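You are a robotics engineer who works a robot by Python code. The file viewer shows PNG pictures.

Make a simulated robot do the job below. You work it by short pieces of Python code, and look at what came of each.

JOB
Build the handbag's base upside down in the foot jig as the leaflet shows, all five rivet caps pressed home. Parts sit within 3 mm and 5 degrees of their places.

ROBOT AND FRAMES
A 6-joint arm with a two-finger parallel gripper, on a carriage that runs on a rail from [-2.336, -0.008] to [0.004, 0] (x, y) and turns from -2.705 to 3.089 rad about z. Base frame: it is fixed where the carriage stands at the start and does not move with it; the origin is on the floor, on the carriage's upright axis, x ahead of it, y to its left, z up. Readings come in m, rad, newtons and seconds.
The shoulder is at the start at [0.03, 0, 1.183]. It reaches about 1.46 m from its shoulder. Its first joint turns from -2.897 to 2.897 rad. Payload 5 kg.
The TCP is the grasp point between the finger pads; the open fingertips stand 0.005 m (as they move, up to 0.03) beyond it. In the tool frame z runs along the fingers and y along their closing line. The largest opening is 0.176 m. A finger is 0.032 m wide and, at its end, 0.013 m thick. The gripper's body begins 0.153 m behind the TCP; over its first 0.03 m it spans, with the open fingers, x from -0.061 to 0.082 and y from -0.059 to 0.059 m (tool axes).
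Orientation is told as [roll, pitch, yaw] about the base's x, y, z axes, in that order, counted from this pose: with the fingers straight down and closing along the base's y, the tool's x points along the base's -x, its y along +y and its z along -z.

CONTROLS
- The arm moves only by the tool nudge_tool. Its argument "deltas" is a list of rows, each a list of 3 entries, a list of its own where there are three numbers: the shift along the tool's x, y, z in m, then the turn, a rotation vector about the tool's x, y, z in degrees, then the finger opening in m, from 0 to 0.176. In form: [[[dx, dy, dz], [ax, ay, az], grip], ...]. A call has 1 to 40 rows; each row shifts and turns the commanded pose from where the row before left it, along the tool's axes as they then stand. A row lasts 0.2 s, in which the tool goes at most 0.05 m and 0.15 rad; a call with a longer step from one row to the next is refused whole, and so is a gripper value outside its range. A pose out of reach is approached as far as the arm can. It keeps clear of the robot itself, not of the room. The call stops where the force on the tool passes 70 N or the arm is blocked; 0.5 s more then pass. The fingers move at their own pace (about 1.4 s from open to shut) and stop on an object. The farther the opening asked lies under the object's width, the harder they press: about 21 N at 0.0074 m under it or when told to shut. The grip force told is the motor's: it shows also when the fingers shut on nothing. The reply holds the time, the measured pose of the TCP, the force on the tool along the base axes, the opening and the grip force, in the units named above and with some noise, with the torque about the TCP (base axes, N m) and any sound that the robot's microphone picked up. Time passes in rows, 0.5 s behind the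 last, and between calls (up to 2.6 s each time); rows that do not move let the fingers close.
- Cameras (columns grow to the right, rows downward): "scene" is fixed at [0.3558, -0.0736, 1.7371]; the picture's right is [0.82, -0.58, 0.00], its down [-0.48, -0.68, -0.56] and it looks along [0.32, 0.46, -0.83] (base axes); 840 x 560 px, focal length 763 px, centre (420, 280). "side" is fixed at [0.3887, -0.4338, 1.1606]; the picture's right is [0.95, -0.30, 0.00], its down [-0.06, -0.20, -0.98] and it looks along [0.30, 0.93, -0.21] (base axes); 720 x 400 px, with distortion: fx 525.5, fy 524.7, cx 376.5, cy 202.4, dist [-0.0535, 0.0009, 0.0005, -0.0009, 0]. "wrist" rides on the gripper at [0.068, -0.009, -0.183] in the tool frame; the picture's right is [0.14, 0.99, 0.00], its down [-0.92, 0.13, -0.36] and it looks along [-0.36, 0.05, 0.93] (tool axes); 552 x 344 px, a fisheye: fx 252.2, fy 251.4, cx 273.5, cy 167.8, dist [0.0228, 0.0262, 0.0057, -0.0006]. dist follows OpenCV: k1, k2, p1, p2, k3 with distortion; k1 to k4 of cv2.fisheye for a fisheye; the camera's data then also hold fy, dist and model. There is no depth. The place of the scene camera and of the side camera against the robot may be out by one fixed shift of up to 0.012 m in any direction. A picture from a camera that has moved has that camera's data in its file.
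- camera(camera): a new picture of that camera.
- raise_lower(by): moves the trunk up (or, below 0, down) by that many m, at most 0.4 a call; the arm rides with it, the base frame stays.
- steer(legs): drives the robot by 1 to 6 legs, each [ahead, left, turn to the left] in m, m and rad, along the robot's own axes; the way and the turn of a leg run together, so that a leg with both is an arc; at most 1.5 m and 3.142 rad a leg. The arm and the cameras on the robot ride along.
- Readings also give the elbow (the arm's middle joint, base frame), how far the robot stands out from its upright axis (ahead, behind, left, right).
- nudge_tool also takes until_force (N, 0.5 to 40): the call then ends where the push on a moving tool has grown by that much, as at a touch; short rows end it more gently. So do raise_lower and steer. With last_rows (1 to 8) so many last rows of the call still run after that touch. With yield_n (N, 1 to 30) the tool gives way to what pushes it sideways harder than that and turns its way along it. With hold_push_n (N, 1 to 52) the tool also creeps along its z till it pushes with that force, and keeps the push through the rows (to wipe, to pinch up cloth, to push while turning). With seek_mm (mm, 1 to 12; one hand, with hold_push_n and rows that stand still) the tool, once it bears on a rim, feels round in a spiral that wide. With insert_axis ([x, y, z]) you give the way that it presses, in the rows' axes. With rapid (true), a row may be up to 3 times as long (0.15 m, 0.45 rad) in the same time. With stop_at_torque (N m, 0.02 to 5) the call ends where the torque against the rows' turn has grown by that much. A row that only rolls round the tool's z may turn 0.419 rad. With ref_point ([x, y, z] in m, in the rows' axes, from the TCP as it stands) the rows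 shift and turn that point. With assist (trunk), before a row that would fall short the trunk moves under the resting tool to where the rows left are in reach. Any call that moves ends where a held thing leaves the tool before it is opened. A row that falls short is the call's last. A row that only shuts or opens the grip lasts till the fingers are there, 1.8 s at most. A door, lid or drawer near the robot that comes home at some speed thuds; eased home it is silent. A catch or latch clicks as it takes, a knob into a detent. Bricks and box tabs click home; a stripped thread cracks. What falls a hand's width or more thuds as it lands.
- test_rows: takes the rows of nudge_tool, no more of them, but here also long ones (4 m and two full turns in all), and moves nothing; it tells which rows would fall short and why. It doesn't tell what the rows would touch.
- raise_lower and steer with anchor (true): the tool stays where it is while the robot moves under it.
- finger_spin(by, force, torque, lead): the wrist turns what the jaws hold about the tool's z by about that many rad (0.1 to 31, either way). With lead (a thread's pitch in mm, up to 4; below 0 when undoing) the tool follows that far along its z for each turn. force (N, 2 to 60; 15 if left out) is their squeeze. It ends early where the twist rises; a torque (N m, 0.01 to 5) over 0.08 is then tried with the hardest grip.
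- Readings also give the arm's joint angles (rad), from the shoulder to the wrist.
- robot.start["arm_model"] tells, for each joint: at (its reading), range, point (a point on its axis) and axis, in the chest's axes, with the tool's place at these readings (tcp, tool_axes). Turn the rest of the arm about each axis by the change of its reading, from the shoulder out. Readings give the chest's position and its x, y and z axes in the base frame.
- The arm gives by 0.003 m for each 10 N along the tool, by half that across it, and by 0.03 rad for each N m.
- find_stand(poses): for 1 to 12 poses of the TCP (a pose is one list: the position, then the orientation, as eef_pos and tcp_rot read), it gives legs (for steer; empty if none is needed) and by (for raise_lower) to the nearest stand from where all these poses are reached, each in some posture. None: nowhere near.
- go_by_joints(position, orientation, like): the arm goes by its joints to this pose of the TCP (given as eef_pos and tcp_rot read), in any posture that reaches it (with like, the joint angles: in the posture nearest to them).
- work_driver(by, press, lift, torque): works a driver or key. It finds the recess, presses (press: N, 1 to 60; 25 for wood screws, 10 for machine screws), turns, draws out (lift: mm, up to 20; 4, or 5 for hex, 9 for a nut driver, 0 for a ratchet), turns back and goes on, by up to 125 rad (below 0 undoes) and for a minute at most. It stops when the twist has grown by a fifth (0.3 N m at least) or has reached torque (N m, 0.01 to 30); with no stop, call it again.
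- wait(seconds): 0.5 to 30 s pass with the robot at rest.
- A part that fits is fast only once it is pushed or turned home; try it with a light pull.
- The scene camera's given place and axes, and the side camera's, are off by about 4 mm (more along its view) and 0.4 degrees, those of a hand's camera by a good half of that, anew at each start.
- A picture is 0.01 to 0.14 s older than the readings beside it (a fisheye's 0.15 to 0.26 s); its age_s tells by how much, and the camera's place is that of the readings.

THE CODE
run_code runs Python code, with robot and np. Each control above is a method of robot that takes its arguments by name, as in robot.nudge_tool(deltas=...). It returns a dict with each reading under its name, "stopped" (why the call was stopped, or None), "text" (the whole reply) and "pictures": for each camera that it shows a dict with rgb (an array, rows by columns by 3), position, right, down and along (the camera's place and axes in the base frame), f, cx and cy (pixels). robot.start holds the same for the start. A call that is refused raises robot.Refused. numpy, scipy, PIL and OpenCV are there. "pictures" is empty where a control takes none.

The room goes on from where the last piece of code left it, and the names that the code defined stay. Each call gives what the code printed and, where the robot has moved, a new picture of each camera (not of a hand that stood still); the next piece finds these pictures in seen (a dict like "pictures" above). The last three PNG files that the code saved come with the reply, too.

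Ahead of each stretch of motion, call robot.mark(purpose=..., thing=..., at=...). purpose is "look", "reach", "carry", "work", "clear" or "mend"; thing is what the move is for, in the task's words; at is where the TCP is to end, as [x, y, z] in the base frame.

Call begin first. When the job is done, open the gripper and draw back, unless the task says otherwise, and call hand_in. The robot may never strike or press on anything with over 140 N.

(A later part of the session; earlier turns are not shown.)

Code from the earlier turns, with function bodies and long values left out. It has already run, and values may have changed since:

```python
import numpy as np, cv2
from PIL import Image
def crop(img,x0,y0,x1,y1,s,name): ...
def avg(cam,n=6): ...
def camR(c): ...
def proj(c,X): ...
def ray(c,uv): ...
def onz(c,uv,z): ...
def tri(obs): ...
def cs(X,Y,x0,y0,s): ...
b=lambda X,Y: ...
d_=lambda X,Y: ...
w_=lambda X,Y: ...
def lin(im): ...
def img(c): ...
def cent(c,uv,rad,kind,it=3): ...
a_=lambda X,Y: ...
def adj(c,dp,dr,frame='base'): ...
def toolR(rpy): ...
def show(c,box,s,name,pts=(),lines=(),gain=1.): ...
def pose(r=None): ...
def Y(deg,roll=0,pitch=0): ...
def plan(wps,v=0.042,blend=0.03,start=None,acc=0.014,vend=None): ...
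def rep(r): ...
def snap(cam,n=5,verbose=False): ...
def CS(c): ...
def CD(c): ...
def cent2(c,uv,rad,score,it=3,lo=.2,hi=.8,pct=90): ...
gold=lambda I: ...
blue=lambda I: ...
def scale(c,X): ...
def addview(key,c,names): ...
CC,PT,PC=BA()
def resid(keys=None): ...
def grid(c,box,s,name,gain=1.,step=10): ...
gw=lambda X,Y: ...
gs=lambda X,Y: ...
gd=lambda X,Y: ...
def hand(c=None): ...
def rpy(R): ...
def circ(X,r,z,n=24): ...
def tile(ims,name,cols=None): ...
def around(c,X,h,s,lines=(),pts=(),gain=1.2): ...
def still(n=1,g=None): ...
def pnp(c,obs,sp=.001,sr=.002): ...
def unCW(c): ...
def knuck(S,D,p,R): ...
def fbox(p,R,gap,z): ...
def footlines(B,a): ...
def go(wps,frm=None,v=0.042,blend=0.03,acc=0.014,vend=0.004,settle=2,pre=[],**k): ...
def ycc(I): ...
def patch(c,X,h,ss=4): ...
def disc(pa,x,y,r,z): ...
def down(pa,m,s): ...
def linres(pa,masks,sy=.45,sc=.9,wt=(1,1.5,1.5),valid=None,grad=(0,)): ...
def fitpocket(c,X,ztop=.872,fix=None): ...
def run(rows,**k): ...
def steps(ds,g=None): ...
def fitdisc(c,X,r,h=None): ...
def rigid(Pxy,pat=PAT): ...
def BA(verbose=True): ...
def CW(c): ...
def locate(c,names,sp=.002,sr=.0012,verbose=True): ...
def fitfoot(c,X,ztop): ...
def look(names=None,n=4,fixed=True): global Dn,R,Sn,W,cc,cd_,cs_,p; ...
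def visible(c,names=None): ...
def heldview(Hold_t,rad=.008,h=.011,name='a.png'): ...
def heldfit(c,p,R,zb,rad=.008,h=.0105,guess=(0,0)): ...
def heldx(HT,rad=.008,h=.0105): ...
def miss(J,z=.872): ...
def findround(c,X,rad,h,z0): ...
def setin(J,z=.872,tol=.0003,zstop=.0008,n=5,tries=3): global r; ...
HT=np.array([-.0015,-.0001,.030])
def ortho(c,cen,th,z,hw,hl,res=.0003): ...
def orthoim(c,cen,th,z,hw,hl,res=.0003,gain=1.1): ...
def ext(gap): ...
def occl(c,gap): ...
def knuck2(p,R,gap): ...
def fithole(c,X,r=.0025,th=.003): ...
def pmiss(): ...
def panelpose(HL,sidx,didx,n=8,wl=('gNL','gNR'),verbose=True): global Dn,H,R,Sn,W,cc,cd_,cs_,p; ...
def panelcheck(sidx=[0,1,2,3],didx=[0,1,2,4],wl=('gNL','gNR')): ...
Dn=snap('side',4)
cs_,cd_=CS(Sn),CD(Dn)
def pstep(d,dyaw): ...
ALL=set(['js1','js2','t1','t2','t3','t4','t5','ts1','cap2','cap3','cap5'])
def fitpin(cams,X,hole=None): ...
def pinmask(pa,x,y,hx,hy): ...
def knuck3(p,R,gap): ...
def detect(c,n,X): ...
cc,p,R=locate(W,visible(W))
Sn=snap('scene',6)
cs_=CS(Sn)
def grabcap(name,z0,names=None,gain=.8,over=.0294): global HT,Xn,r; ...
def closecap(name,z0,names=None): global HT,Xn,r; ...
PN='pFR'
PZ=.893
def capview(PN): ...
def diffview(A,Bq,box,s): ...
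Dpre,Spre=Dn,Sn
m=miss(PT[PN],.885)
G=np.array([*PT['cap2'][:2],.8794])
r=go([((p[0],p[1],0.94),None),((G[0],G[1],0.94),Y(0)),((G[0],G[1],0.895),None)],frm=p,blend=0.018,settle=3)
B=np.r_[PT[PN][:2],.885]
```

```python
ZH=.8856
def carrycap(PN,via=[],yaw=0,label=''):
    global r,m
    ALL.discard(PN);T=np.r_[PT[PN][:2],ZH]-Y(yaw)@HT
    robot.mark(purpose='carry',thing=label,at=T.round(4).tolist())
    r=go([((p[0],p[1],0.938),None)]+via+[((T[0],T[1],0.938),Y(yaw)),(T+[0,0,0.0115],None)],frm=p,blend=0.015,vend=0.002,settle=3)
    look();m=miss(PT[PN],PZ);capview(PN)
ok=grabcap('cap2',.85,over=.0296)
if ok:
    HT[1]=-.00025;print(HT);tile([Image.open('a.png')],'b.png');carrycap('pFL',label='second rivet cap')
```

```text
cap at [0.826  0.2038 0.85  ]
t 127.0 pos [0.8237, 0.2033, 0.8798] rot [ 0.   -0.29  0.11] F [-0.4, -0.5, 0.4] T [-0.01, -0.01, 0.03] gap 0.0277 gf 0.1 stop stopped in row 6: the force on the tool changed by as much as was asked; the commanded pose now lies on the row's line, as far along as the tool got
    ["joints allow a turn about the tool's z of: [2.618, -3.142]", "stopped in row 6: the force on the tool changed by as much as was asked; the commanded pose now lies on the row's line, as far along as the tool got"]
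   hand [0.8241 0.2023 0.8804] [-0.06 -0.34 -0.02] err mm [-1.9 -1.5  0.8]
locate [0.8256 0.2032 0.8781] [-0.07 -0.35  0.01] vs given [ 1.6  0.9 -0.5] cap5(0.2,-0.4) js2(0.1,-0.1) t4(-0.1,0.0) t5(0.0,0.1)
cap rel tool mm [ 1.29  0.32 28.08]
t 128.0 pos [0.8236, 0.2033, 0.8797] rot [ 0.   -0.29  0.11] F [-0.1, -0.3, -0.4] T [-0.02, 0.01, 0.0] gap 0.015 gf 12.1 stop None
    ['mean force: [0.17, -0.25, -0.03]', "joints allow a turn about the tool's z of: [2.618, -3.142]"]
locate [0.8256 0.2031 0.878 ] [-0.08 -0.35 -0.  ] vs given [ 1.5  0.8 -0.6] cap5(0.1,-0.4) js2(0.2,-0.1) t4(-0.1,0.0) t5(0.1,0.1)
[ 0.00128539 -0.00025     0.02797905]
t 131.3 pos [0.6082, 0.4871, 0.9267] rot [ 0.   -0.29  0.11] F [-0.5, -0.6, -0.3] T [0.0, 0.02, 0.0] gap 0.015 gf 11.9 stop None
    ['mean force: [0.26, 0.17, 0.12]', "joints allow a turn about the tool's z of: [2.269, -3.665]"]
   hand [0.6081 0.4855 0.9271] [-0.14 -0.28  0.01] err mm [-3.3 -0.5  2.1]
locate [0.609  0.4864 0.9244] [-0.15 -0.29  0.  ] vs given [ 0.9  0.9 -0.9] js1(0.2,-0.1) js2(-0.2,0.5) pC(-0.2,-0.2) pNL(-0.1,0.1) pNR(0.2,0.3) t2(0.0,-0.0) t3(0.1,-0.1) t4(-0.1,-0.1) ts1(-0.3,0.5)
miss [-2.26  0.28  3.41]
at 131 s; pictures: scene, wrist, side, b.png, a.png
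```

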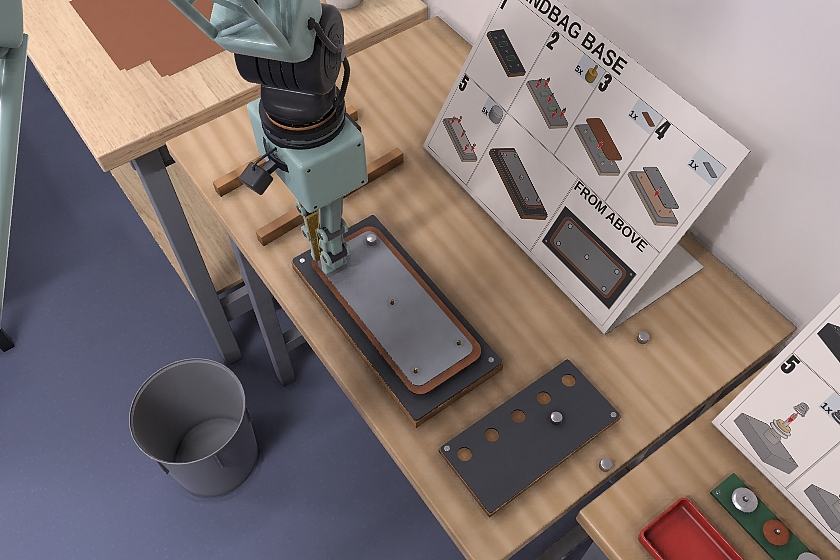

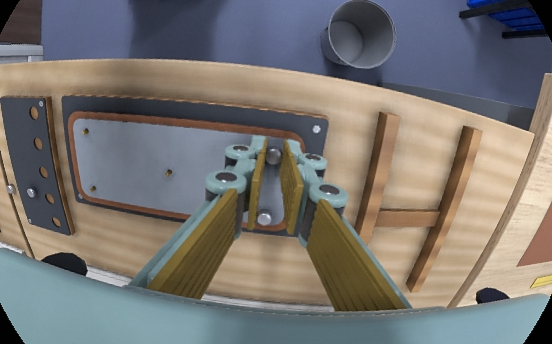

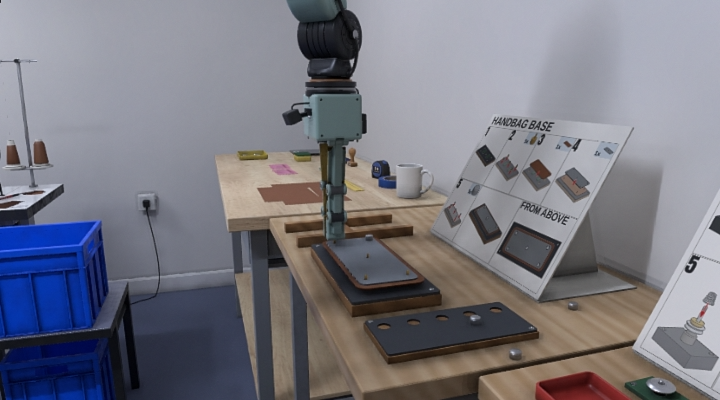

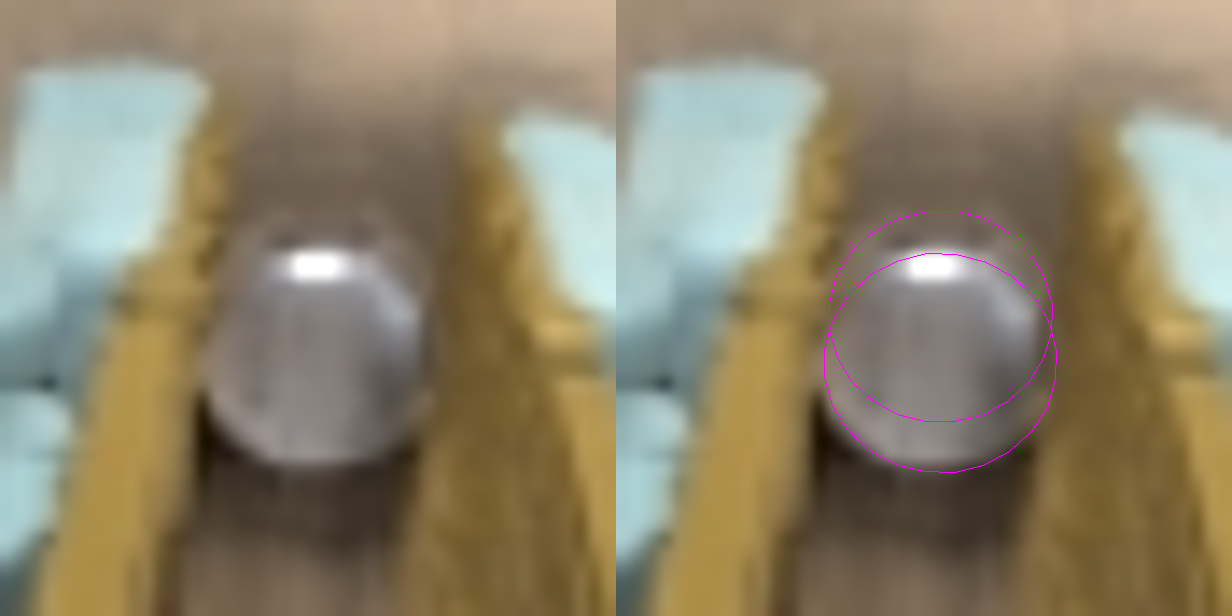

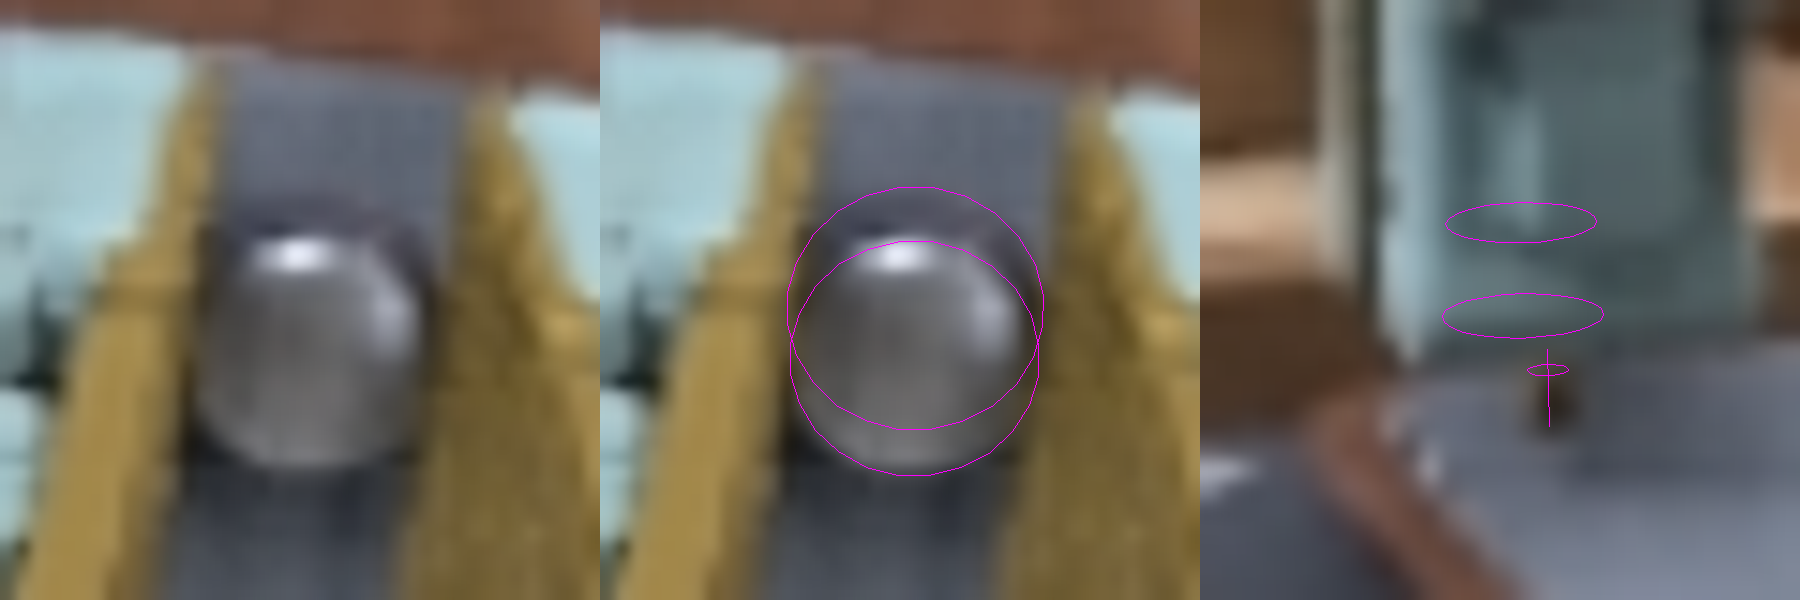

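```python
HT=np.array([.00095,-.00025,.0293]);PN='pFL';PT[PN][0]-=.0002
def slidecap(PN):
    global r,m
    m=miss(PT[PN],PZ)
    if np.hypot(*m[:2])>.0007:
        r=run(steps([(-m[0]*.75,-m[1]*.75,min(0,.0012-m[2]))])+still(2));look(fixed=False);m=miss(PT[PN],PZ)
    if np.hypot(*m[:2])>.0013: return False
    r=run(steps([(-m[0]*.6,-m[1]*.6,-.0005)]+[(0,0,-.001)]*(8+int(max(0,m[2])*1000)))+still(1),until_force=3.5)
    look();m=miss(PT[PN],PZ);capview(PN);return m[2]<-.004
def presscap(PN,label):
    global r,m
    robot.mark(purpose='work',thing=label,at=(p-[0,0,.002]).round(4).tolist())
    r=run(steps([(-m[0]*.6,-m[1]*.6,0)],0.004)+still(1,0.004)+steps([(0,0,-.0015)]*7,0.004),until_force=22)
    look();m=miss(PT[PN],ZH);capview(PN);return 'snap' in r['text']
ok=slidecap(PN);print(ok)
if ok: print('snap',presscap(PN,'second rivet cap'))
```

```text
miss [-1.72  0.27  2.09]
t 132.0 pos [0.6088, 0.4861, 0.9252] rot [ 0.   -0.29  0.11] F [-0.1, -0.1, -0.2] T [0.01, 0.04, -0.03] gap 0.015 gf 11.9 stop None
    ['mean force: [-0.2, -0.08, 0.06]', "joints allow a turn about the tool's z of: [2.269, -3.665]"]
locate [0.6104 0.4866 0.9249] [-0.13 -0.37  0.02] vs given [ 0.2  1.4 -1.1] js1(0.2,-0.1) js2(-0.4,0.4) pC(-0.2,0.0) pNL(-0.2,0.1) pNR(-0.0,0.3) t2(0.1,-0.1) t3(0.1,0.0) t4(-0.1,-0.1) ts1(-0.2,0.4)
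miss [-0.31  0.45  2.6 ]
t 134.9 pos [0.6099, 0.4857, 0.9165] rot [ 0.23 -0.17  0.11] F [-1.1, 2.4, -1.7] T [0.12, 0.03, -0.02] gap 0.015 gf 11.1 stop stopped in row 12: the force on the tool changed by as much as was asked; the commanded pose now lies on the row's line, as far along as the tool got
    ["joints allow a turn about the tool's z of: [2.269, -3.665]", 'heard: snap', "stopped in row 12: the force on the tool changed by as much as was asked; the commanded pose now lies on the row's line, as far along as the tool got"]
locate [0.6112 0.4855 0.9153] [-0.   -0.25  0.05] vs given [ 0.8  1.  -0.2] js1(0.3,-0.2) js2(-0.4,0.4) pC(0.0,-0.2) pNL(-0.4,0.0) pNR(0.1,0.4) t2(0.0,0.0) t3(0.1,0.0) t4(0.1,-0.1) t5(-0.0,-0.1) ts1(-0.3,0.5)
miss [ 0.42 -0.53 -6.99]
True
t 136.9 pos [0.61, 0.4864, 0.9148] rot [ 0.   -0.11  0.06] F [-1.9, -0.3, 21.7] T [-0.11, 0.04, 0.0] gap 0.0143 gf 20.3 stop None
    ["joints allow a turn about the tool's z of: [2.269, -3.665]"]
locate [0.6119 0.4855 0.9135] [ 0.15 -0.29 -0.06] vs given [-0.   1.6 -0. ] js1(0.1,-0.0) js2(-0.4,0.5) pC(-0.2,-0.2) pNL(-0.1,-0.1) pNR(0.2,0.1) t2(0.2,-0.1) t3(0.1,0.0) t4(-0.0,-0.1) t5(-0.1,0.1) ts1(-0.3,0.4)
miss [ 1.12 -0.5  -1.44]
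snap False
at 137 s; pictures: scene, wrist, side, a.png
```

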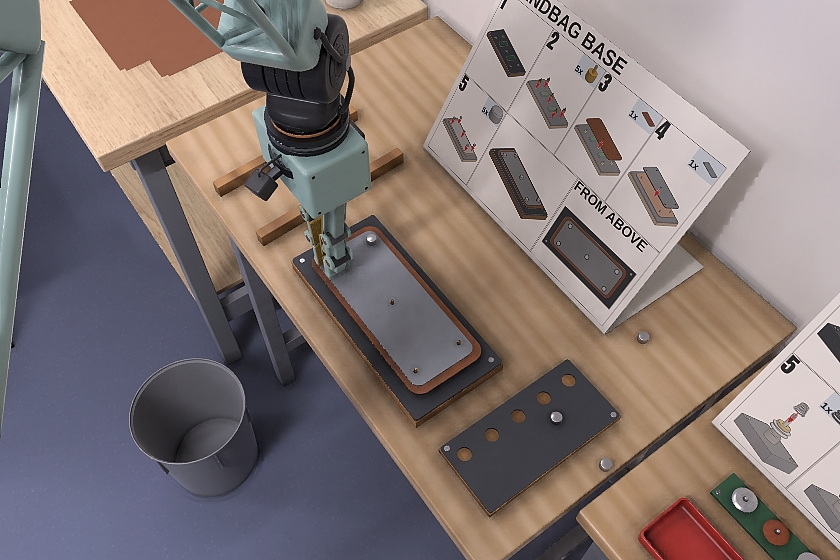

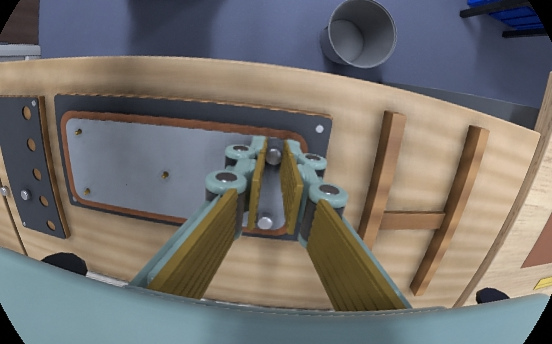

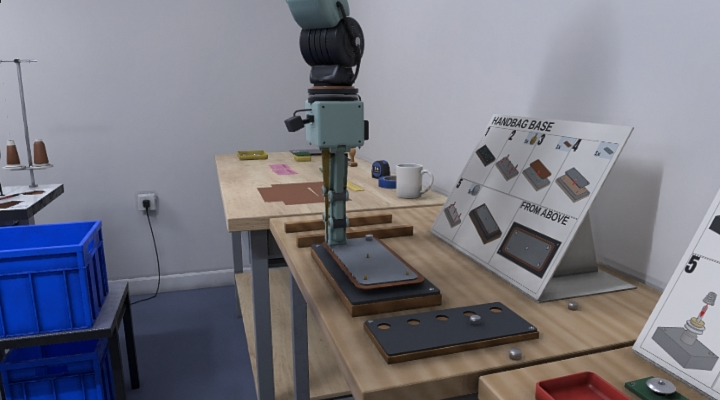

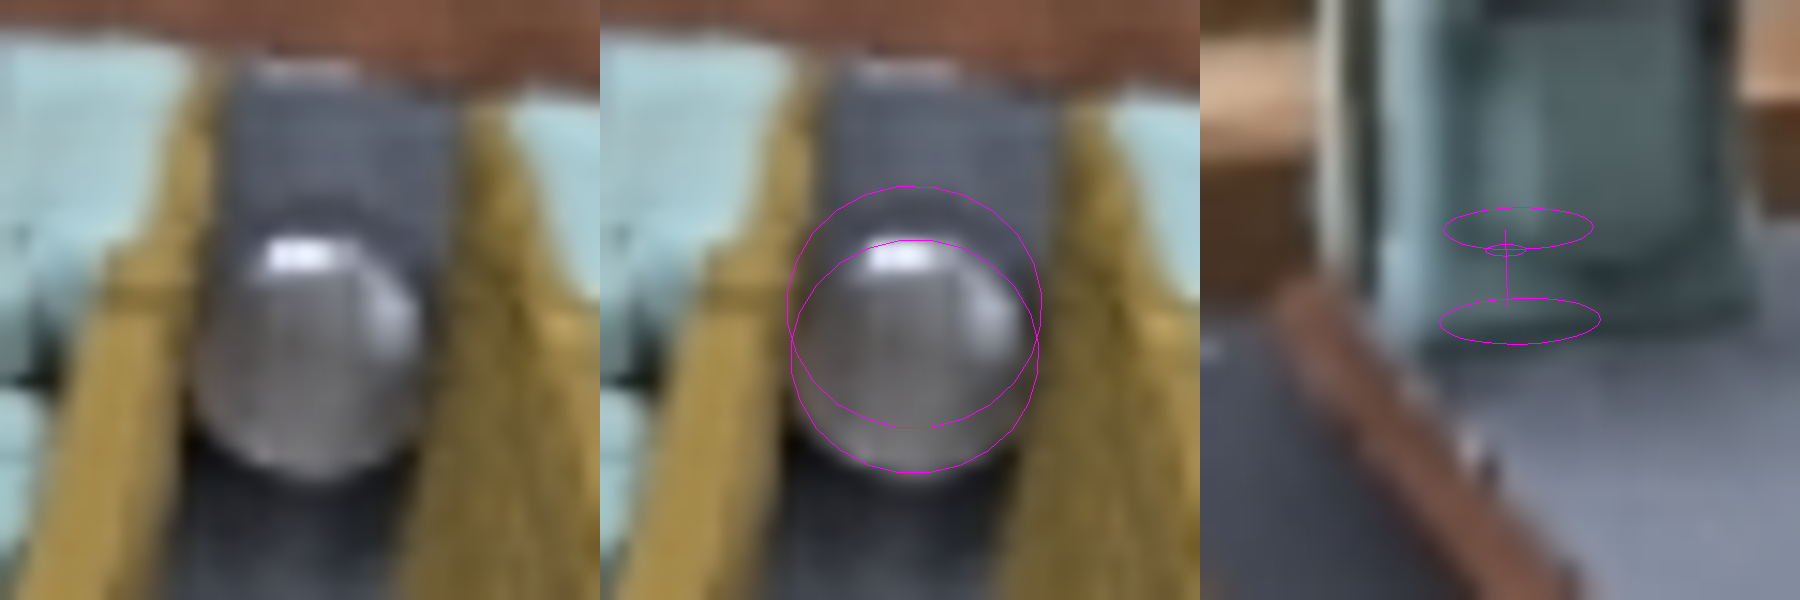

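```python
def pullcap(PN,F):
    global r,m
    z0=p[2];Dp=snap('side',4);up=F*.00041+.0012
    r=run(steps([(0,0,up*.45),(0,0,up*.4),(0,0,up*.15)])+still(3));look(n=4);lift=p[2]-z0;print('lift mm',round(lift*1e3,2))
    if lift<.0008:
        r=run(steps([(0,0,.0013)])+still(3));look(n=4);lift=p[2]-z0;print('lift mm',round(lift*1e3,2))
    tile([diffview(Dp,Dn,(300,215,460,305),6),show(cd_,(300,215,460,305),6,None,gain=1.4)],'a.png');return lift
lift=pullcap(PN,21.7)
```

```text
t 138.2 pos [0.6101, 0.487, 0.9162] rot [0.11 0.   0.17] F [0.4, 1.9, -1.1] T [0.03, 0.02, 0.03] gap 0.0143 gf 21.1 stop None
    ['mean force: [-0.01, 1.49, -1.15]', "joints allow a turn about the tool's z of: [2.269, -3.665]"]
locate [0.6118 0.4854 0.915 ] [ 0.12 -0.16  0.05] vs given [-0.   1.2 -0.7] js1(0.2,0.1) js2(-0.2,0.4) pC(0.1,-0.2) pNL(-0.2,0.3) pNR(0.1,0.4) t2(-0.0,-0.1) t3(0.1,0.0) t4(-0.0,-0.2) t5(0.0,-0.1) ts1(-0.6,0.7)
lift mm 1.57
at 138 s; pictures: scene, wrist, side, a.png
```

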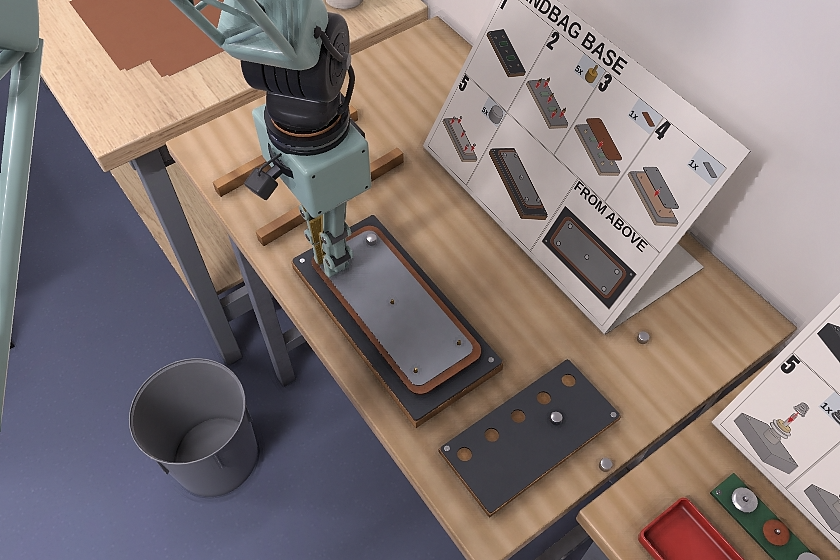

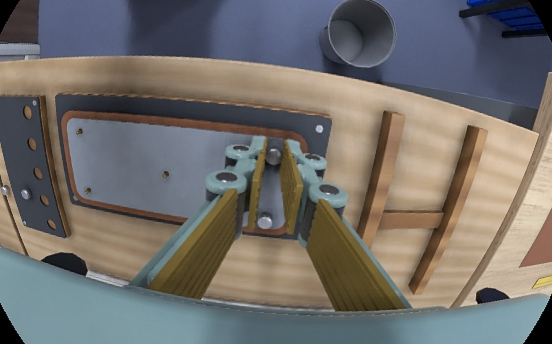

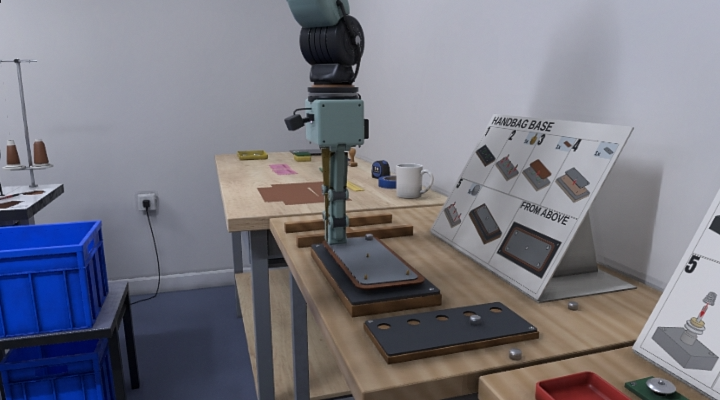

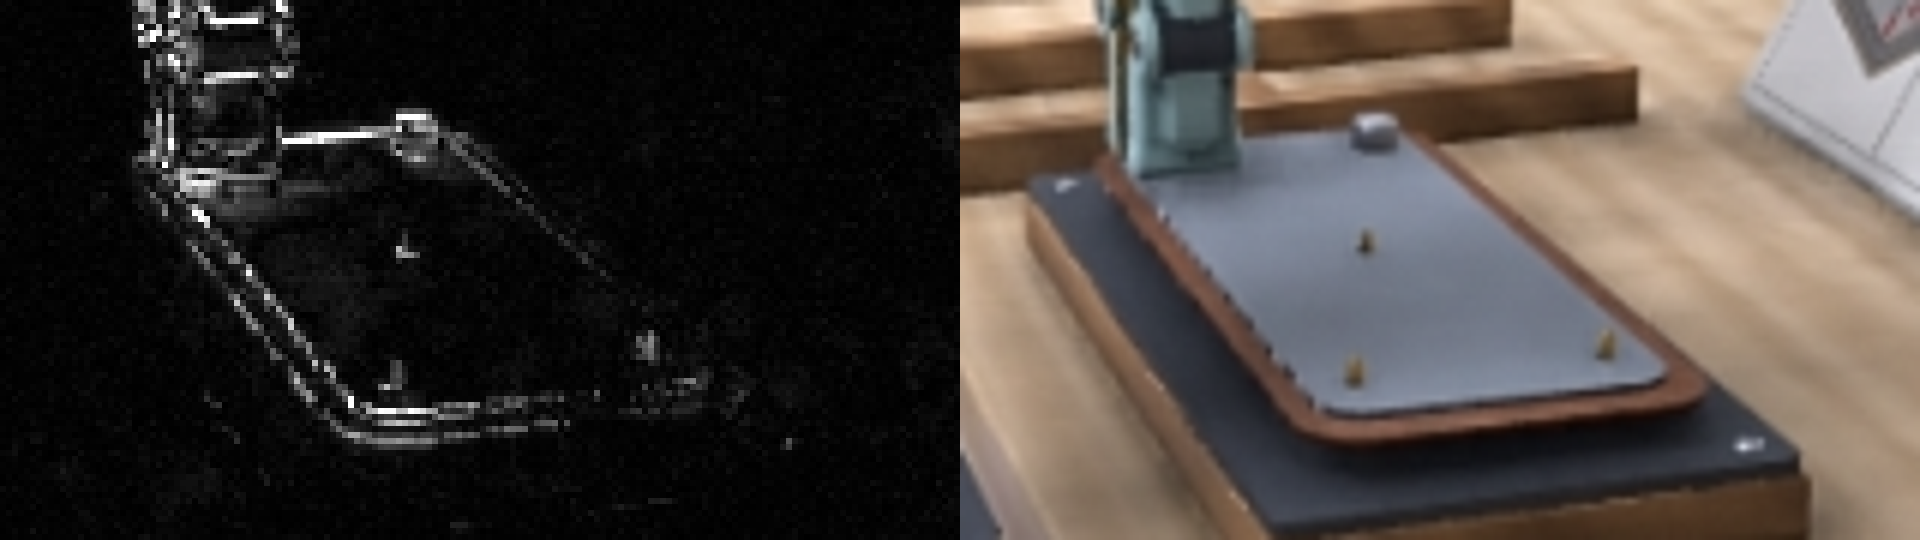

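```python
robot.mark(purpose='clear',thing='rivet cap 2',at=[0.6112,0.4856,0.9137])
r=run(steps([(-.0002,0.0002,-.001),(0,0,-.001),(0,0,-.0005)])+still(1),until_force=3.5)
r=run(steps([(0,0,.0008)],0.028)+still(1,0.028))
look()
print(p)
```

```text
t 139.2 pos [0.6092, 0.486, 0.914] rot [ 0.29 -0.4   0.06] F [1.0, 3.3, 1.4] T [0.01, -0.03, 0.0] gap 0.0143 gf 20.6 stop None
    ["joints allow a turn about the tool's z of: [2.269, -3.665]"]
t 140.2 pos [0.6085, 0.4863, 0.9151] rot [ 0.23 -0.23  0.11] F [-0.2, 1.7, 2.9] T [-0.01, 0.0, -0.04] gap 0.0271 gf 0.2 stop None
    ["joints allow a turn about the tool's z of: [2.269, -3.665]"]
locate [0.6111 0.4857 0.9146] [ 0.08 -0.34  0.06] vs given [-0.2 -0.7 -0.6] js1(0.3,-0.4) js2(-0.4,0.4) pC(-0.3,0.1) pNL(-0.2,-0.0) pNR(-0.0,0.3) t2(0.1,-0.1) t3(0.1,0.0) t4(0.0,-0.1) ts1(-0.4,0.5)
[0.61111825 0.48565065 0.91456452]
at 140 s; pictures: scene, wrist, side
```

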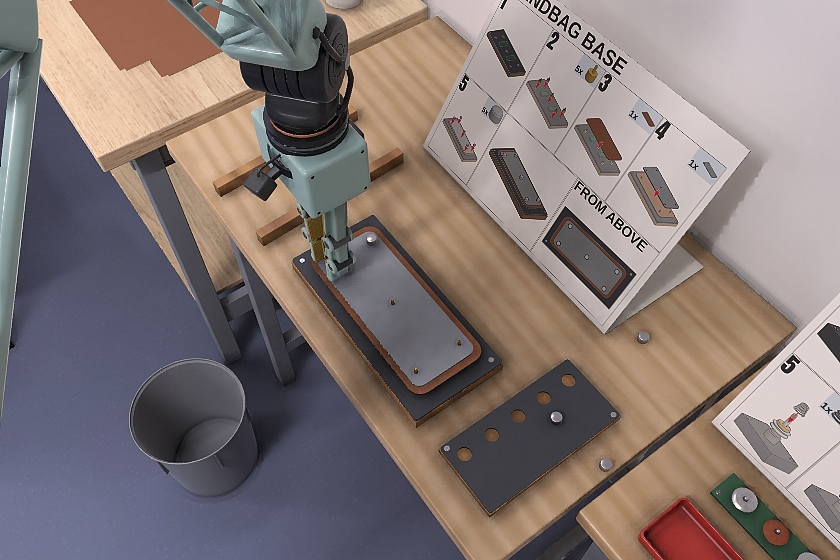

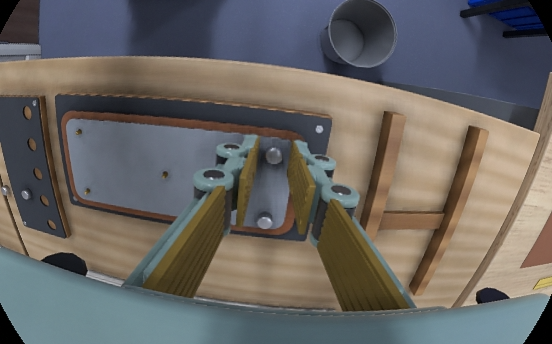

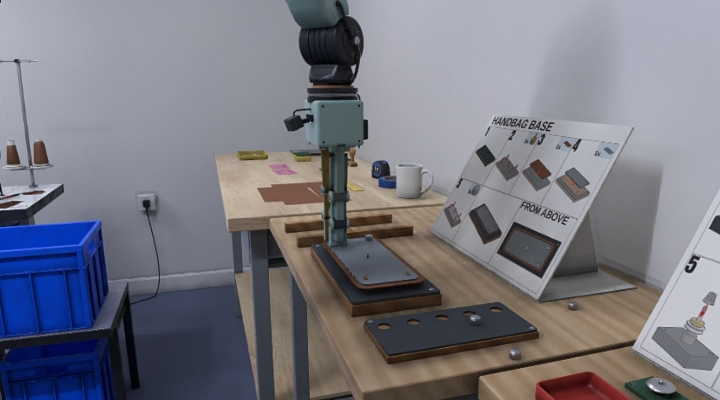

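```python
ALL.discard('cap3');G=np.array([0.8968,0.1622])
robot.mark(purpose='reach',thing='rivet cap 3',at=[0.897,0.1622,0.8796])
r=go([((p[0],p[1],0.942),None),((0.815,0.170,0.942),Y(88)),((G[0],G[1],0.925),Y(93)),((G[0],G[1],0.896),None)],frm=p,blend=0.022,settle=3,until_force=None) if False else go([((p[0],p[1],0.942),None),((0.815,0.170,0.942),Y(88)),((G[0],G[1],0.925),Y(93)),((G[0],G[1],0.896),None)],frm=p,blend=0.022,settle=3)
look()
Xc=findround(cc,np.r_[PT['cap3'][:2],.85],.007,.009,.85);print(Xc,p)
tile([around(cc,Xc,25,12,[circ(Xc,.0075,.85),circ(Xc,.007,.859)],gain=1.3),around(cd_,Xc+[0,0,.01],35,8,[],gain=1.4)],'a.png')
```

```text
t 144.3 pos [0.8966, 0.1617, 0.8942] rot [-2.900e-01  6.000e-02  9.311e+01] F [-0.3, 0.2, -0.4] T [0.0, -0.02, -0.01] gap 0.0277 gf 0.0 stop None
    ['mean force: [0.06, 0.18, -0.64]', "joints allow a turn about the tool's z of: [4.363, -1.571]"]
   hand [0.8972 0.1617 0.8971] [-3.0e-01 -1.0e-02  9.3e+01] err mm [ 0.4 -0.5  1.1]
locate [0.8999 0.1609 0.8956] [-3.000e-01 -3.000e-02  9.301e+01] vs given [ 2.6 -0.8  0.4] cap5(1.1,0.5) js2(0.2,0.6) t2(-0.1,-0.1) t3(-0.0,-0.1) t4(0.0,-0.1) t5(-0.1,0.1)
[0.89709173 0.16396878 0.85      ] [0.89987994 0.16091373 0.89560481]
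at 144 s; pictures: scene, wrist, side, a.png
```

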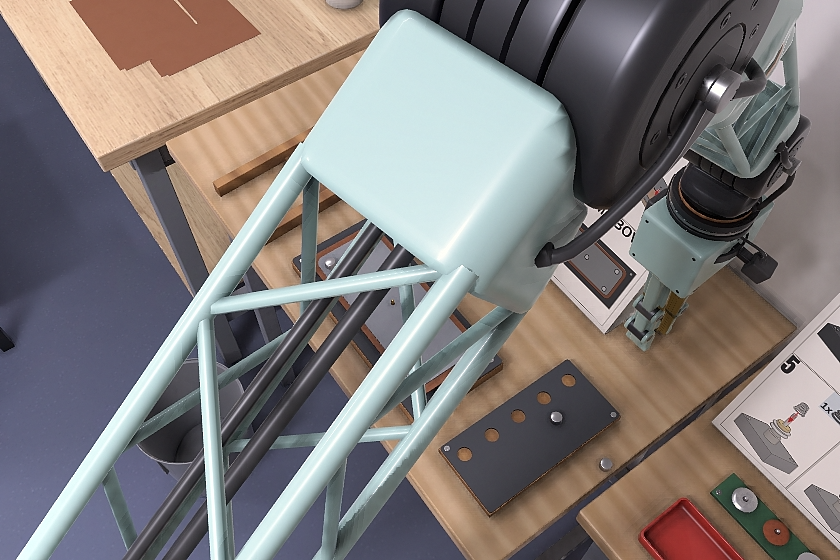

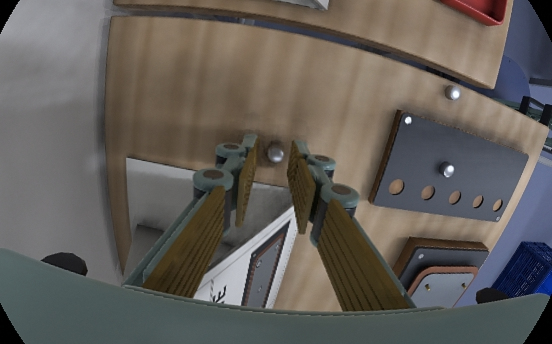

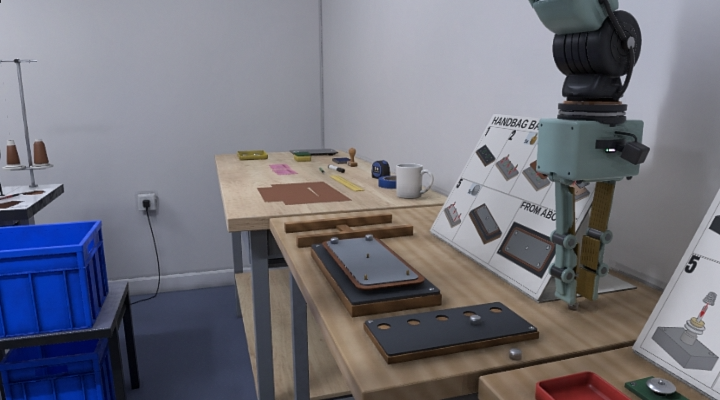

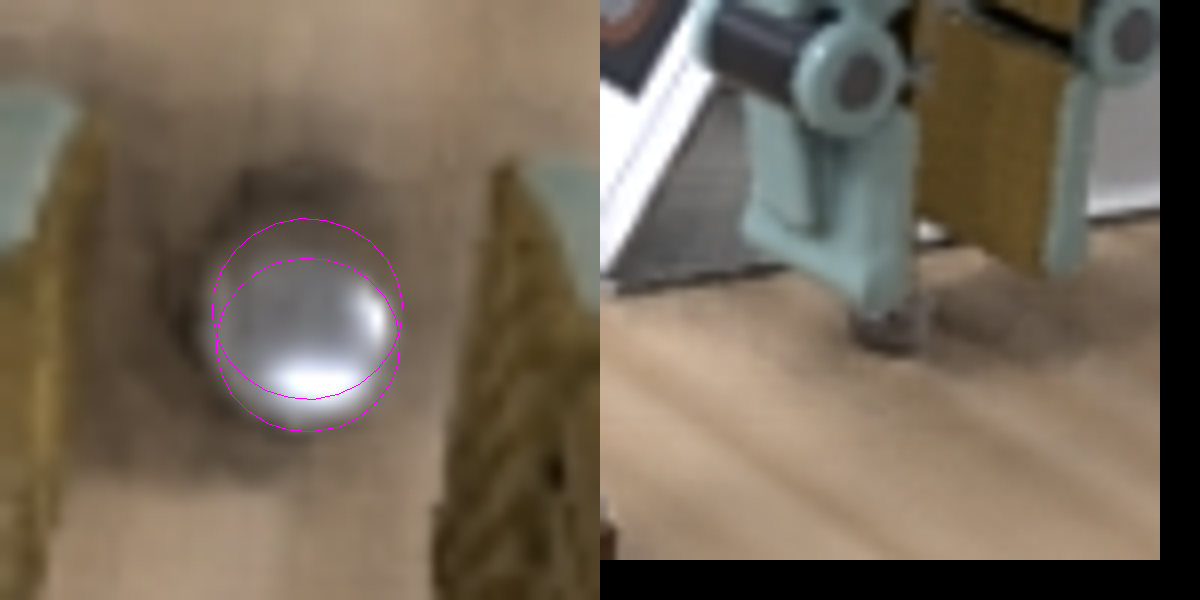

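```python
ok=grabcap('cap3',.85,gain=.85,over=.0296);print(ok,HT,p)
```

```text
cap at [0.8971 0.164  0.85  ]
t 145.8 pos [0.8937, 0.1643, 0.8803] rot [-2.900e-01  6.000e-02  9.311e+01] F [-0.1, -0.1, 1.2] T [-0.02, -0.01, -0.02] gap 0.0277 gf 0.1 stop None
    ['mean force: [-0.52, 0.15, -0.24]', "joints allow a turn about the tool's z of: [4.363, -1.571]"]
   hand [0.8959 0.1639 0.8807] [-2.800e-01  1.000e-02  9.298e+01] err mm [-1.6  0.4  1.1]
locate [0.8979 0.1636 0.8811] [-2.7e-01 -1.0e-02  9.3e+01] vs given [ 2.  -0.3  2.3] cap5(1.2,0.4) js2(0.3,0.6) t2(-0.0,-0.1) t3(-0.0,-0.0) t4(-0.1,-0.1) t5(-0.1,0.0)
cap rel tool mm [-0.5   0.59 31.06]
False [-0.00049748  0.00058661  0.03105905] [0.89790898 0.16357383 0.88106135]
at 146 s; pictures: scene, wrist, side
```

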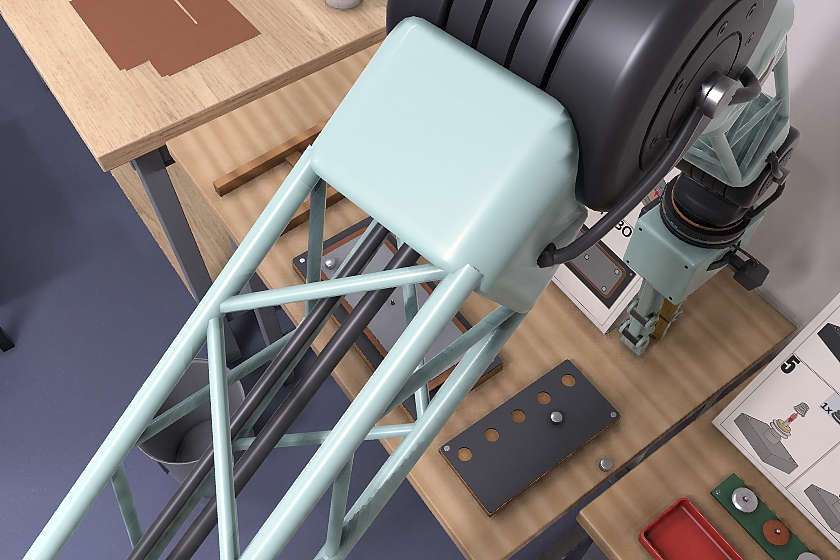

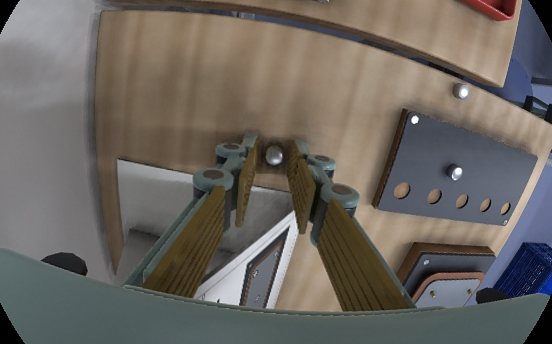

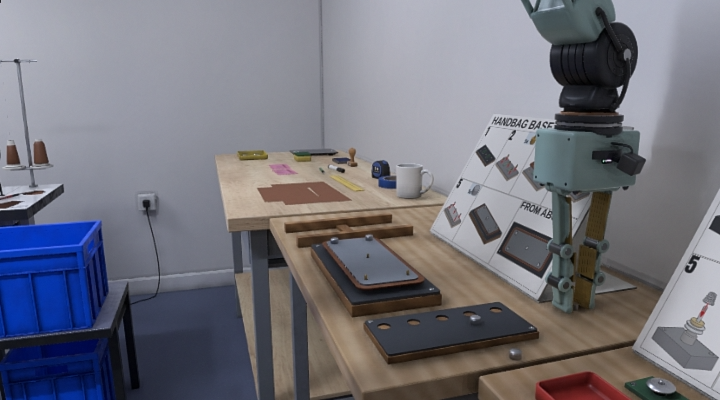

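```python
r=run(steps([(-.0004,0,-.0008),(0,0,-.0007)])+still(1),until_force=2.5)
ok=closecap('cap3',.85);print(ok,HT,p)
```

```text
t 146.6 pos [0.8947, 0.1654, 0.8803] rot [-2.900e-01  6.000e-02  9.311e+01] F [-0.4, 0.3, 0.2] T [0.01, -0.04, -0.02] gap 0.0277 gf 0.0 stop None
    ["joints allow a turn about the tool's z of: [4.363, -1.571]"]
locate [0.8968 0.1646 0.8793] [-2.200e-01 -4.000e-02  9.306e+01] vs given [ 2.7 -0.4  0.3] cap5(0.9,0.6) js2(0.3,0.5) t2(0.0,-0.1) t3(-0.0,-0.1) t4(-0.1,-0.1) t5(-0.1,0.0)
cap rel tool mm [ 0.44 -0.1  29.31]
t 147.8 pos [0.8947, 0.1654, 0.8803] rot [-2.900e-01  6.000e-02  9.311e+01] F [0.3, -0.3, 0.2] T [0.03, 0.0, -0.01] gap 0.0148 gf 12.1 stop None
    ['mean force: [0.15, -0.21, 0.08]', "joints allow a turn about the tool's z of: [4.363, -1.571]"]
locate [0.8969 0.1644 0.8795] [-2.100e-01 -4.000e-02  9.306e+01] vs given [ 2.8 -0.4  0.5] cap5(1.0,0.5) js2(0.4,0.5) t2(0.0,-0.1) t3(-0.0,-0.0) t4(-0.1,-0.1) t5(-0.1,0.0)
True [ 0.00043686 -0.0001      0.02949722] [0.89688783 0.16444393 0.87949722]
at 148 s; pictures: scene, wrist, side, a.png
```

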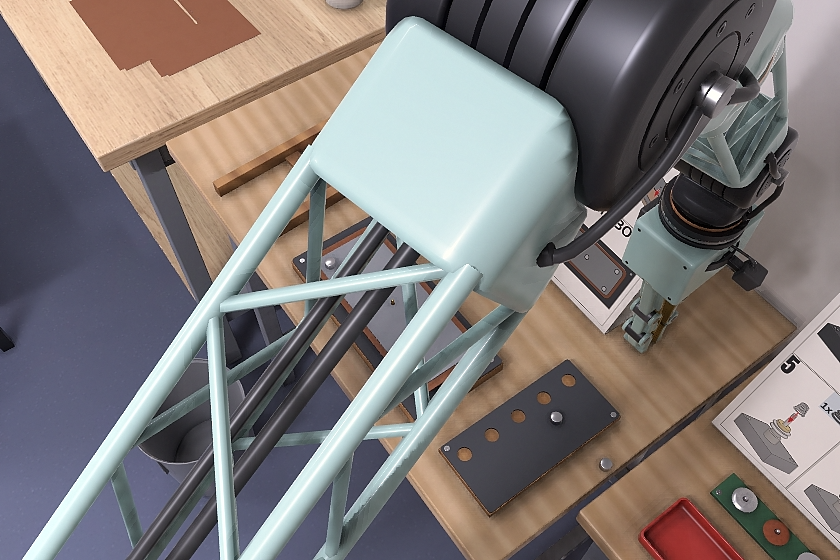

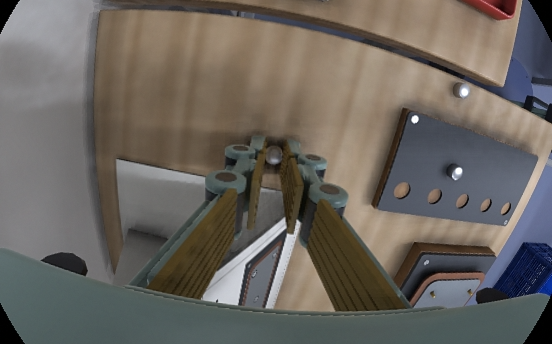

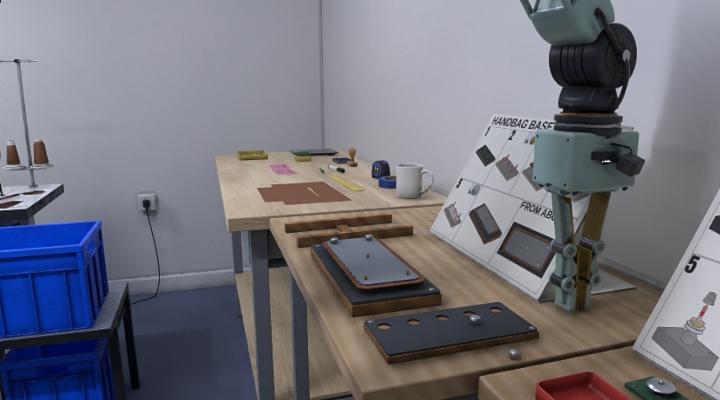

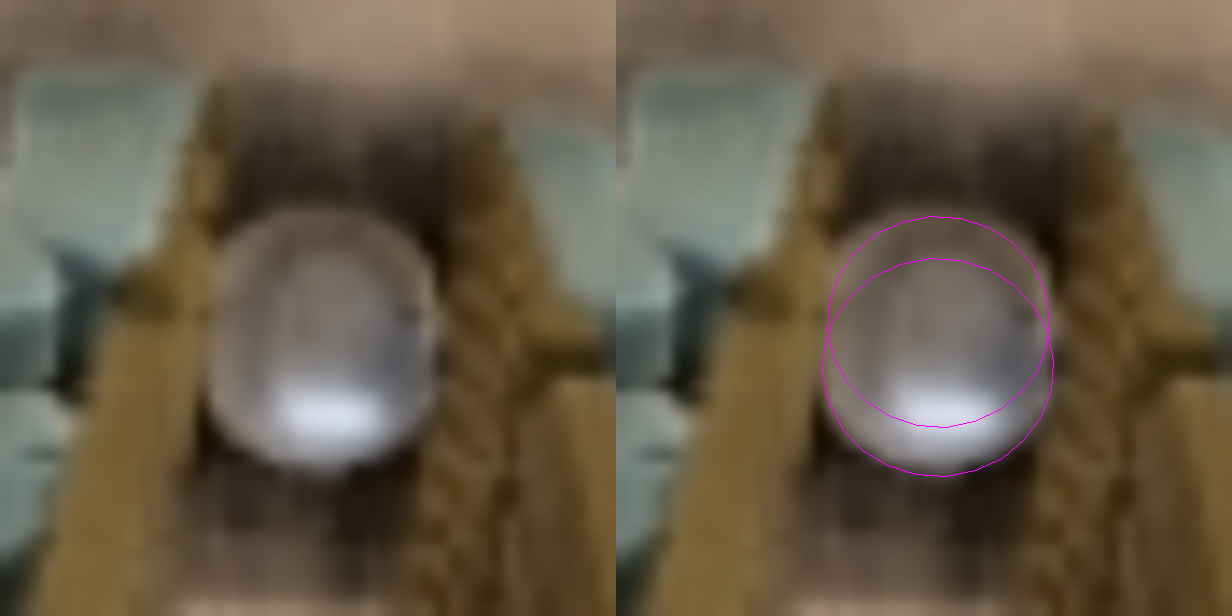

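```python
HT[0]=.0008;HT[1]=-.00025;HT[2]=.0295
carrycap('pC',via=[((0.815,0.185,0.938),Y(82))],yaw=0,label='rivet cap 3')
print(m,p)
```

```text
t 151.8 pos [0.6403, 0.3863, 0.9254] rot [ 0.06 -0.57  0.23] F [-0.2, -0.5, -0.5] T [-0.02, -0.02, 0.01] gap 0.0148 gf 12.3 stop None
    ['mean force: [-0.09, 0.26, -0.03]', "joints allow a turn about the tool's z of: [2.443, -3.491]"]
   hand [0.6416 0.3868 0.9263] [-0.07 -0.57  0.1 ] err mm [-4.1  0.5 -0.3]
locate [0.6423 0.3869 0.9245] [-0.1  -0.55  0.13] vs given [0.7 0.1 0. ] cap5(-0.1,-0.0) js1(0.3,-0.2) js2(0.0,0.1) pNL(-0.3,-0.1) pNR(-0.1,0.6) t1(0.2,0.1) t2(0.1,-0.1) t3(-0.0,-0.1) t4(-0.0,-0.0) t5(-0.1,0.0) ts1(-0.4,0.3)
miss [-3.1   0.59  1.96]
[-0.00310418  0.00059129  0.00195963] [0.64230891 0.38693784 0.92446544]
at 152 s; pictures: scene, wrist, side, a.png
```

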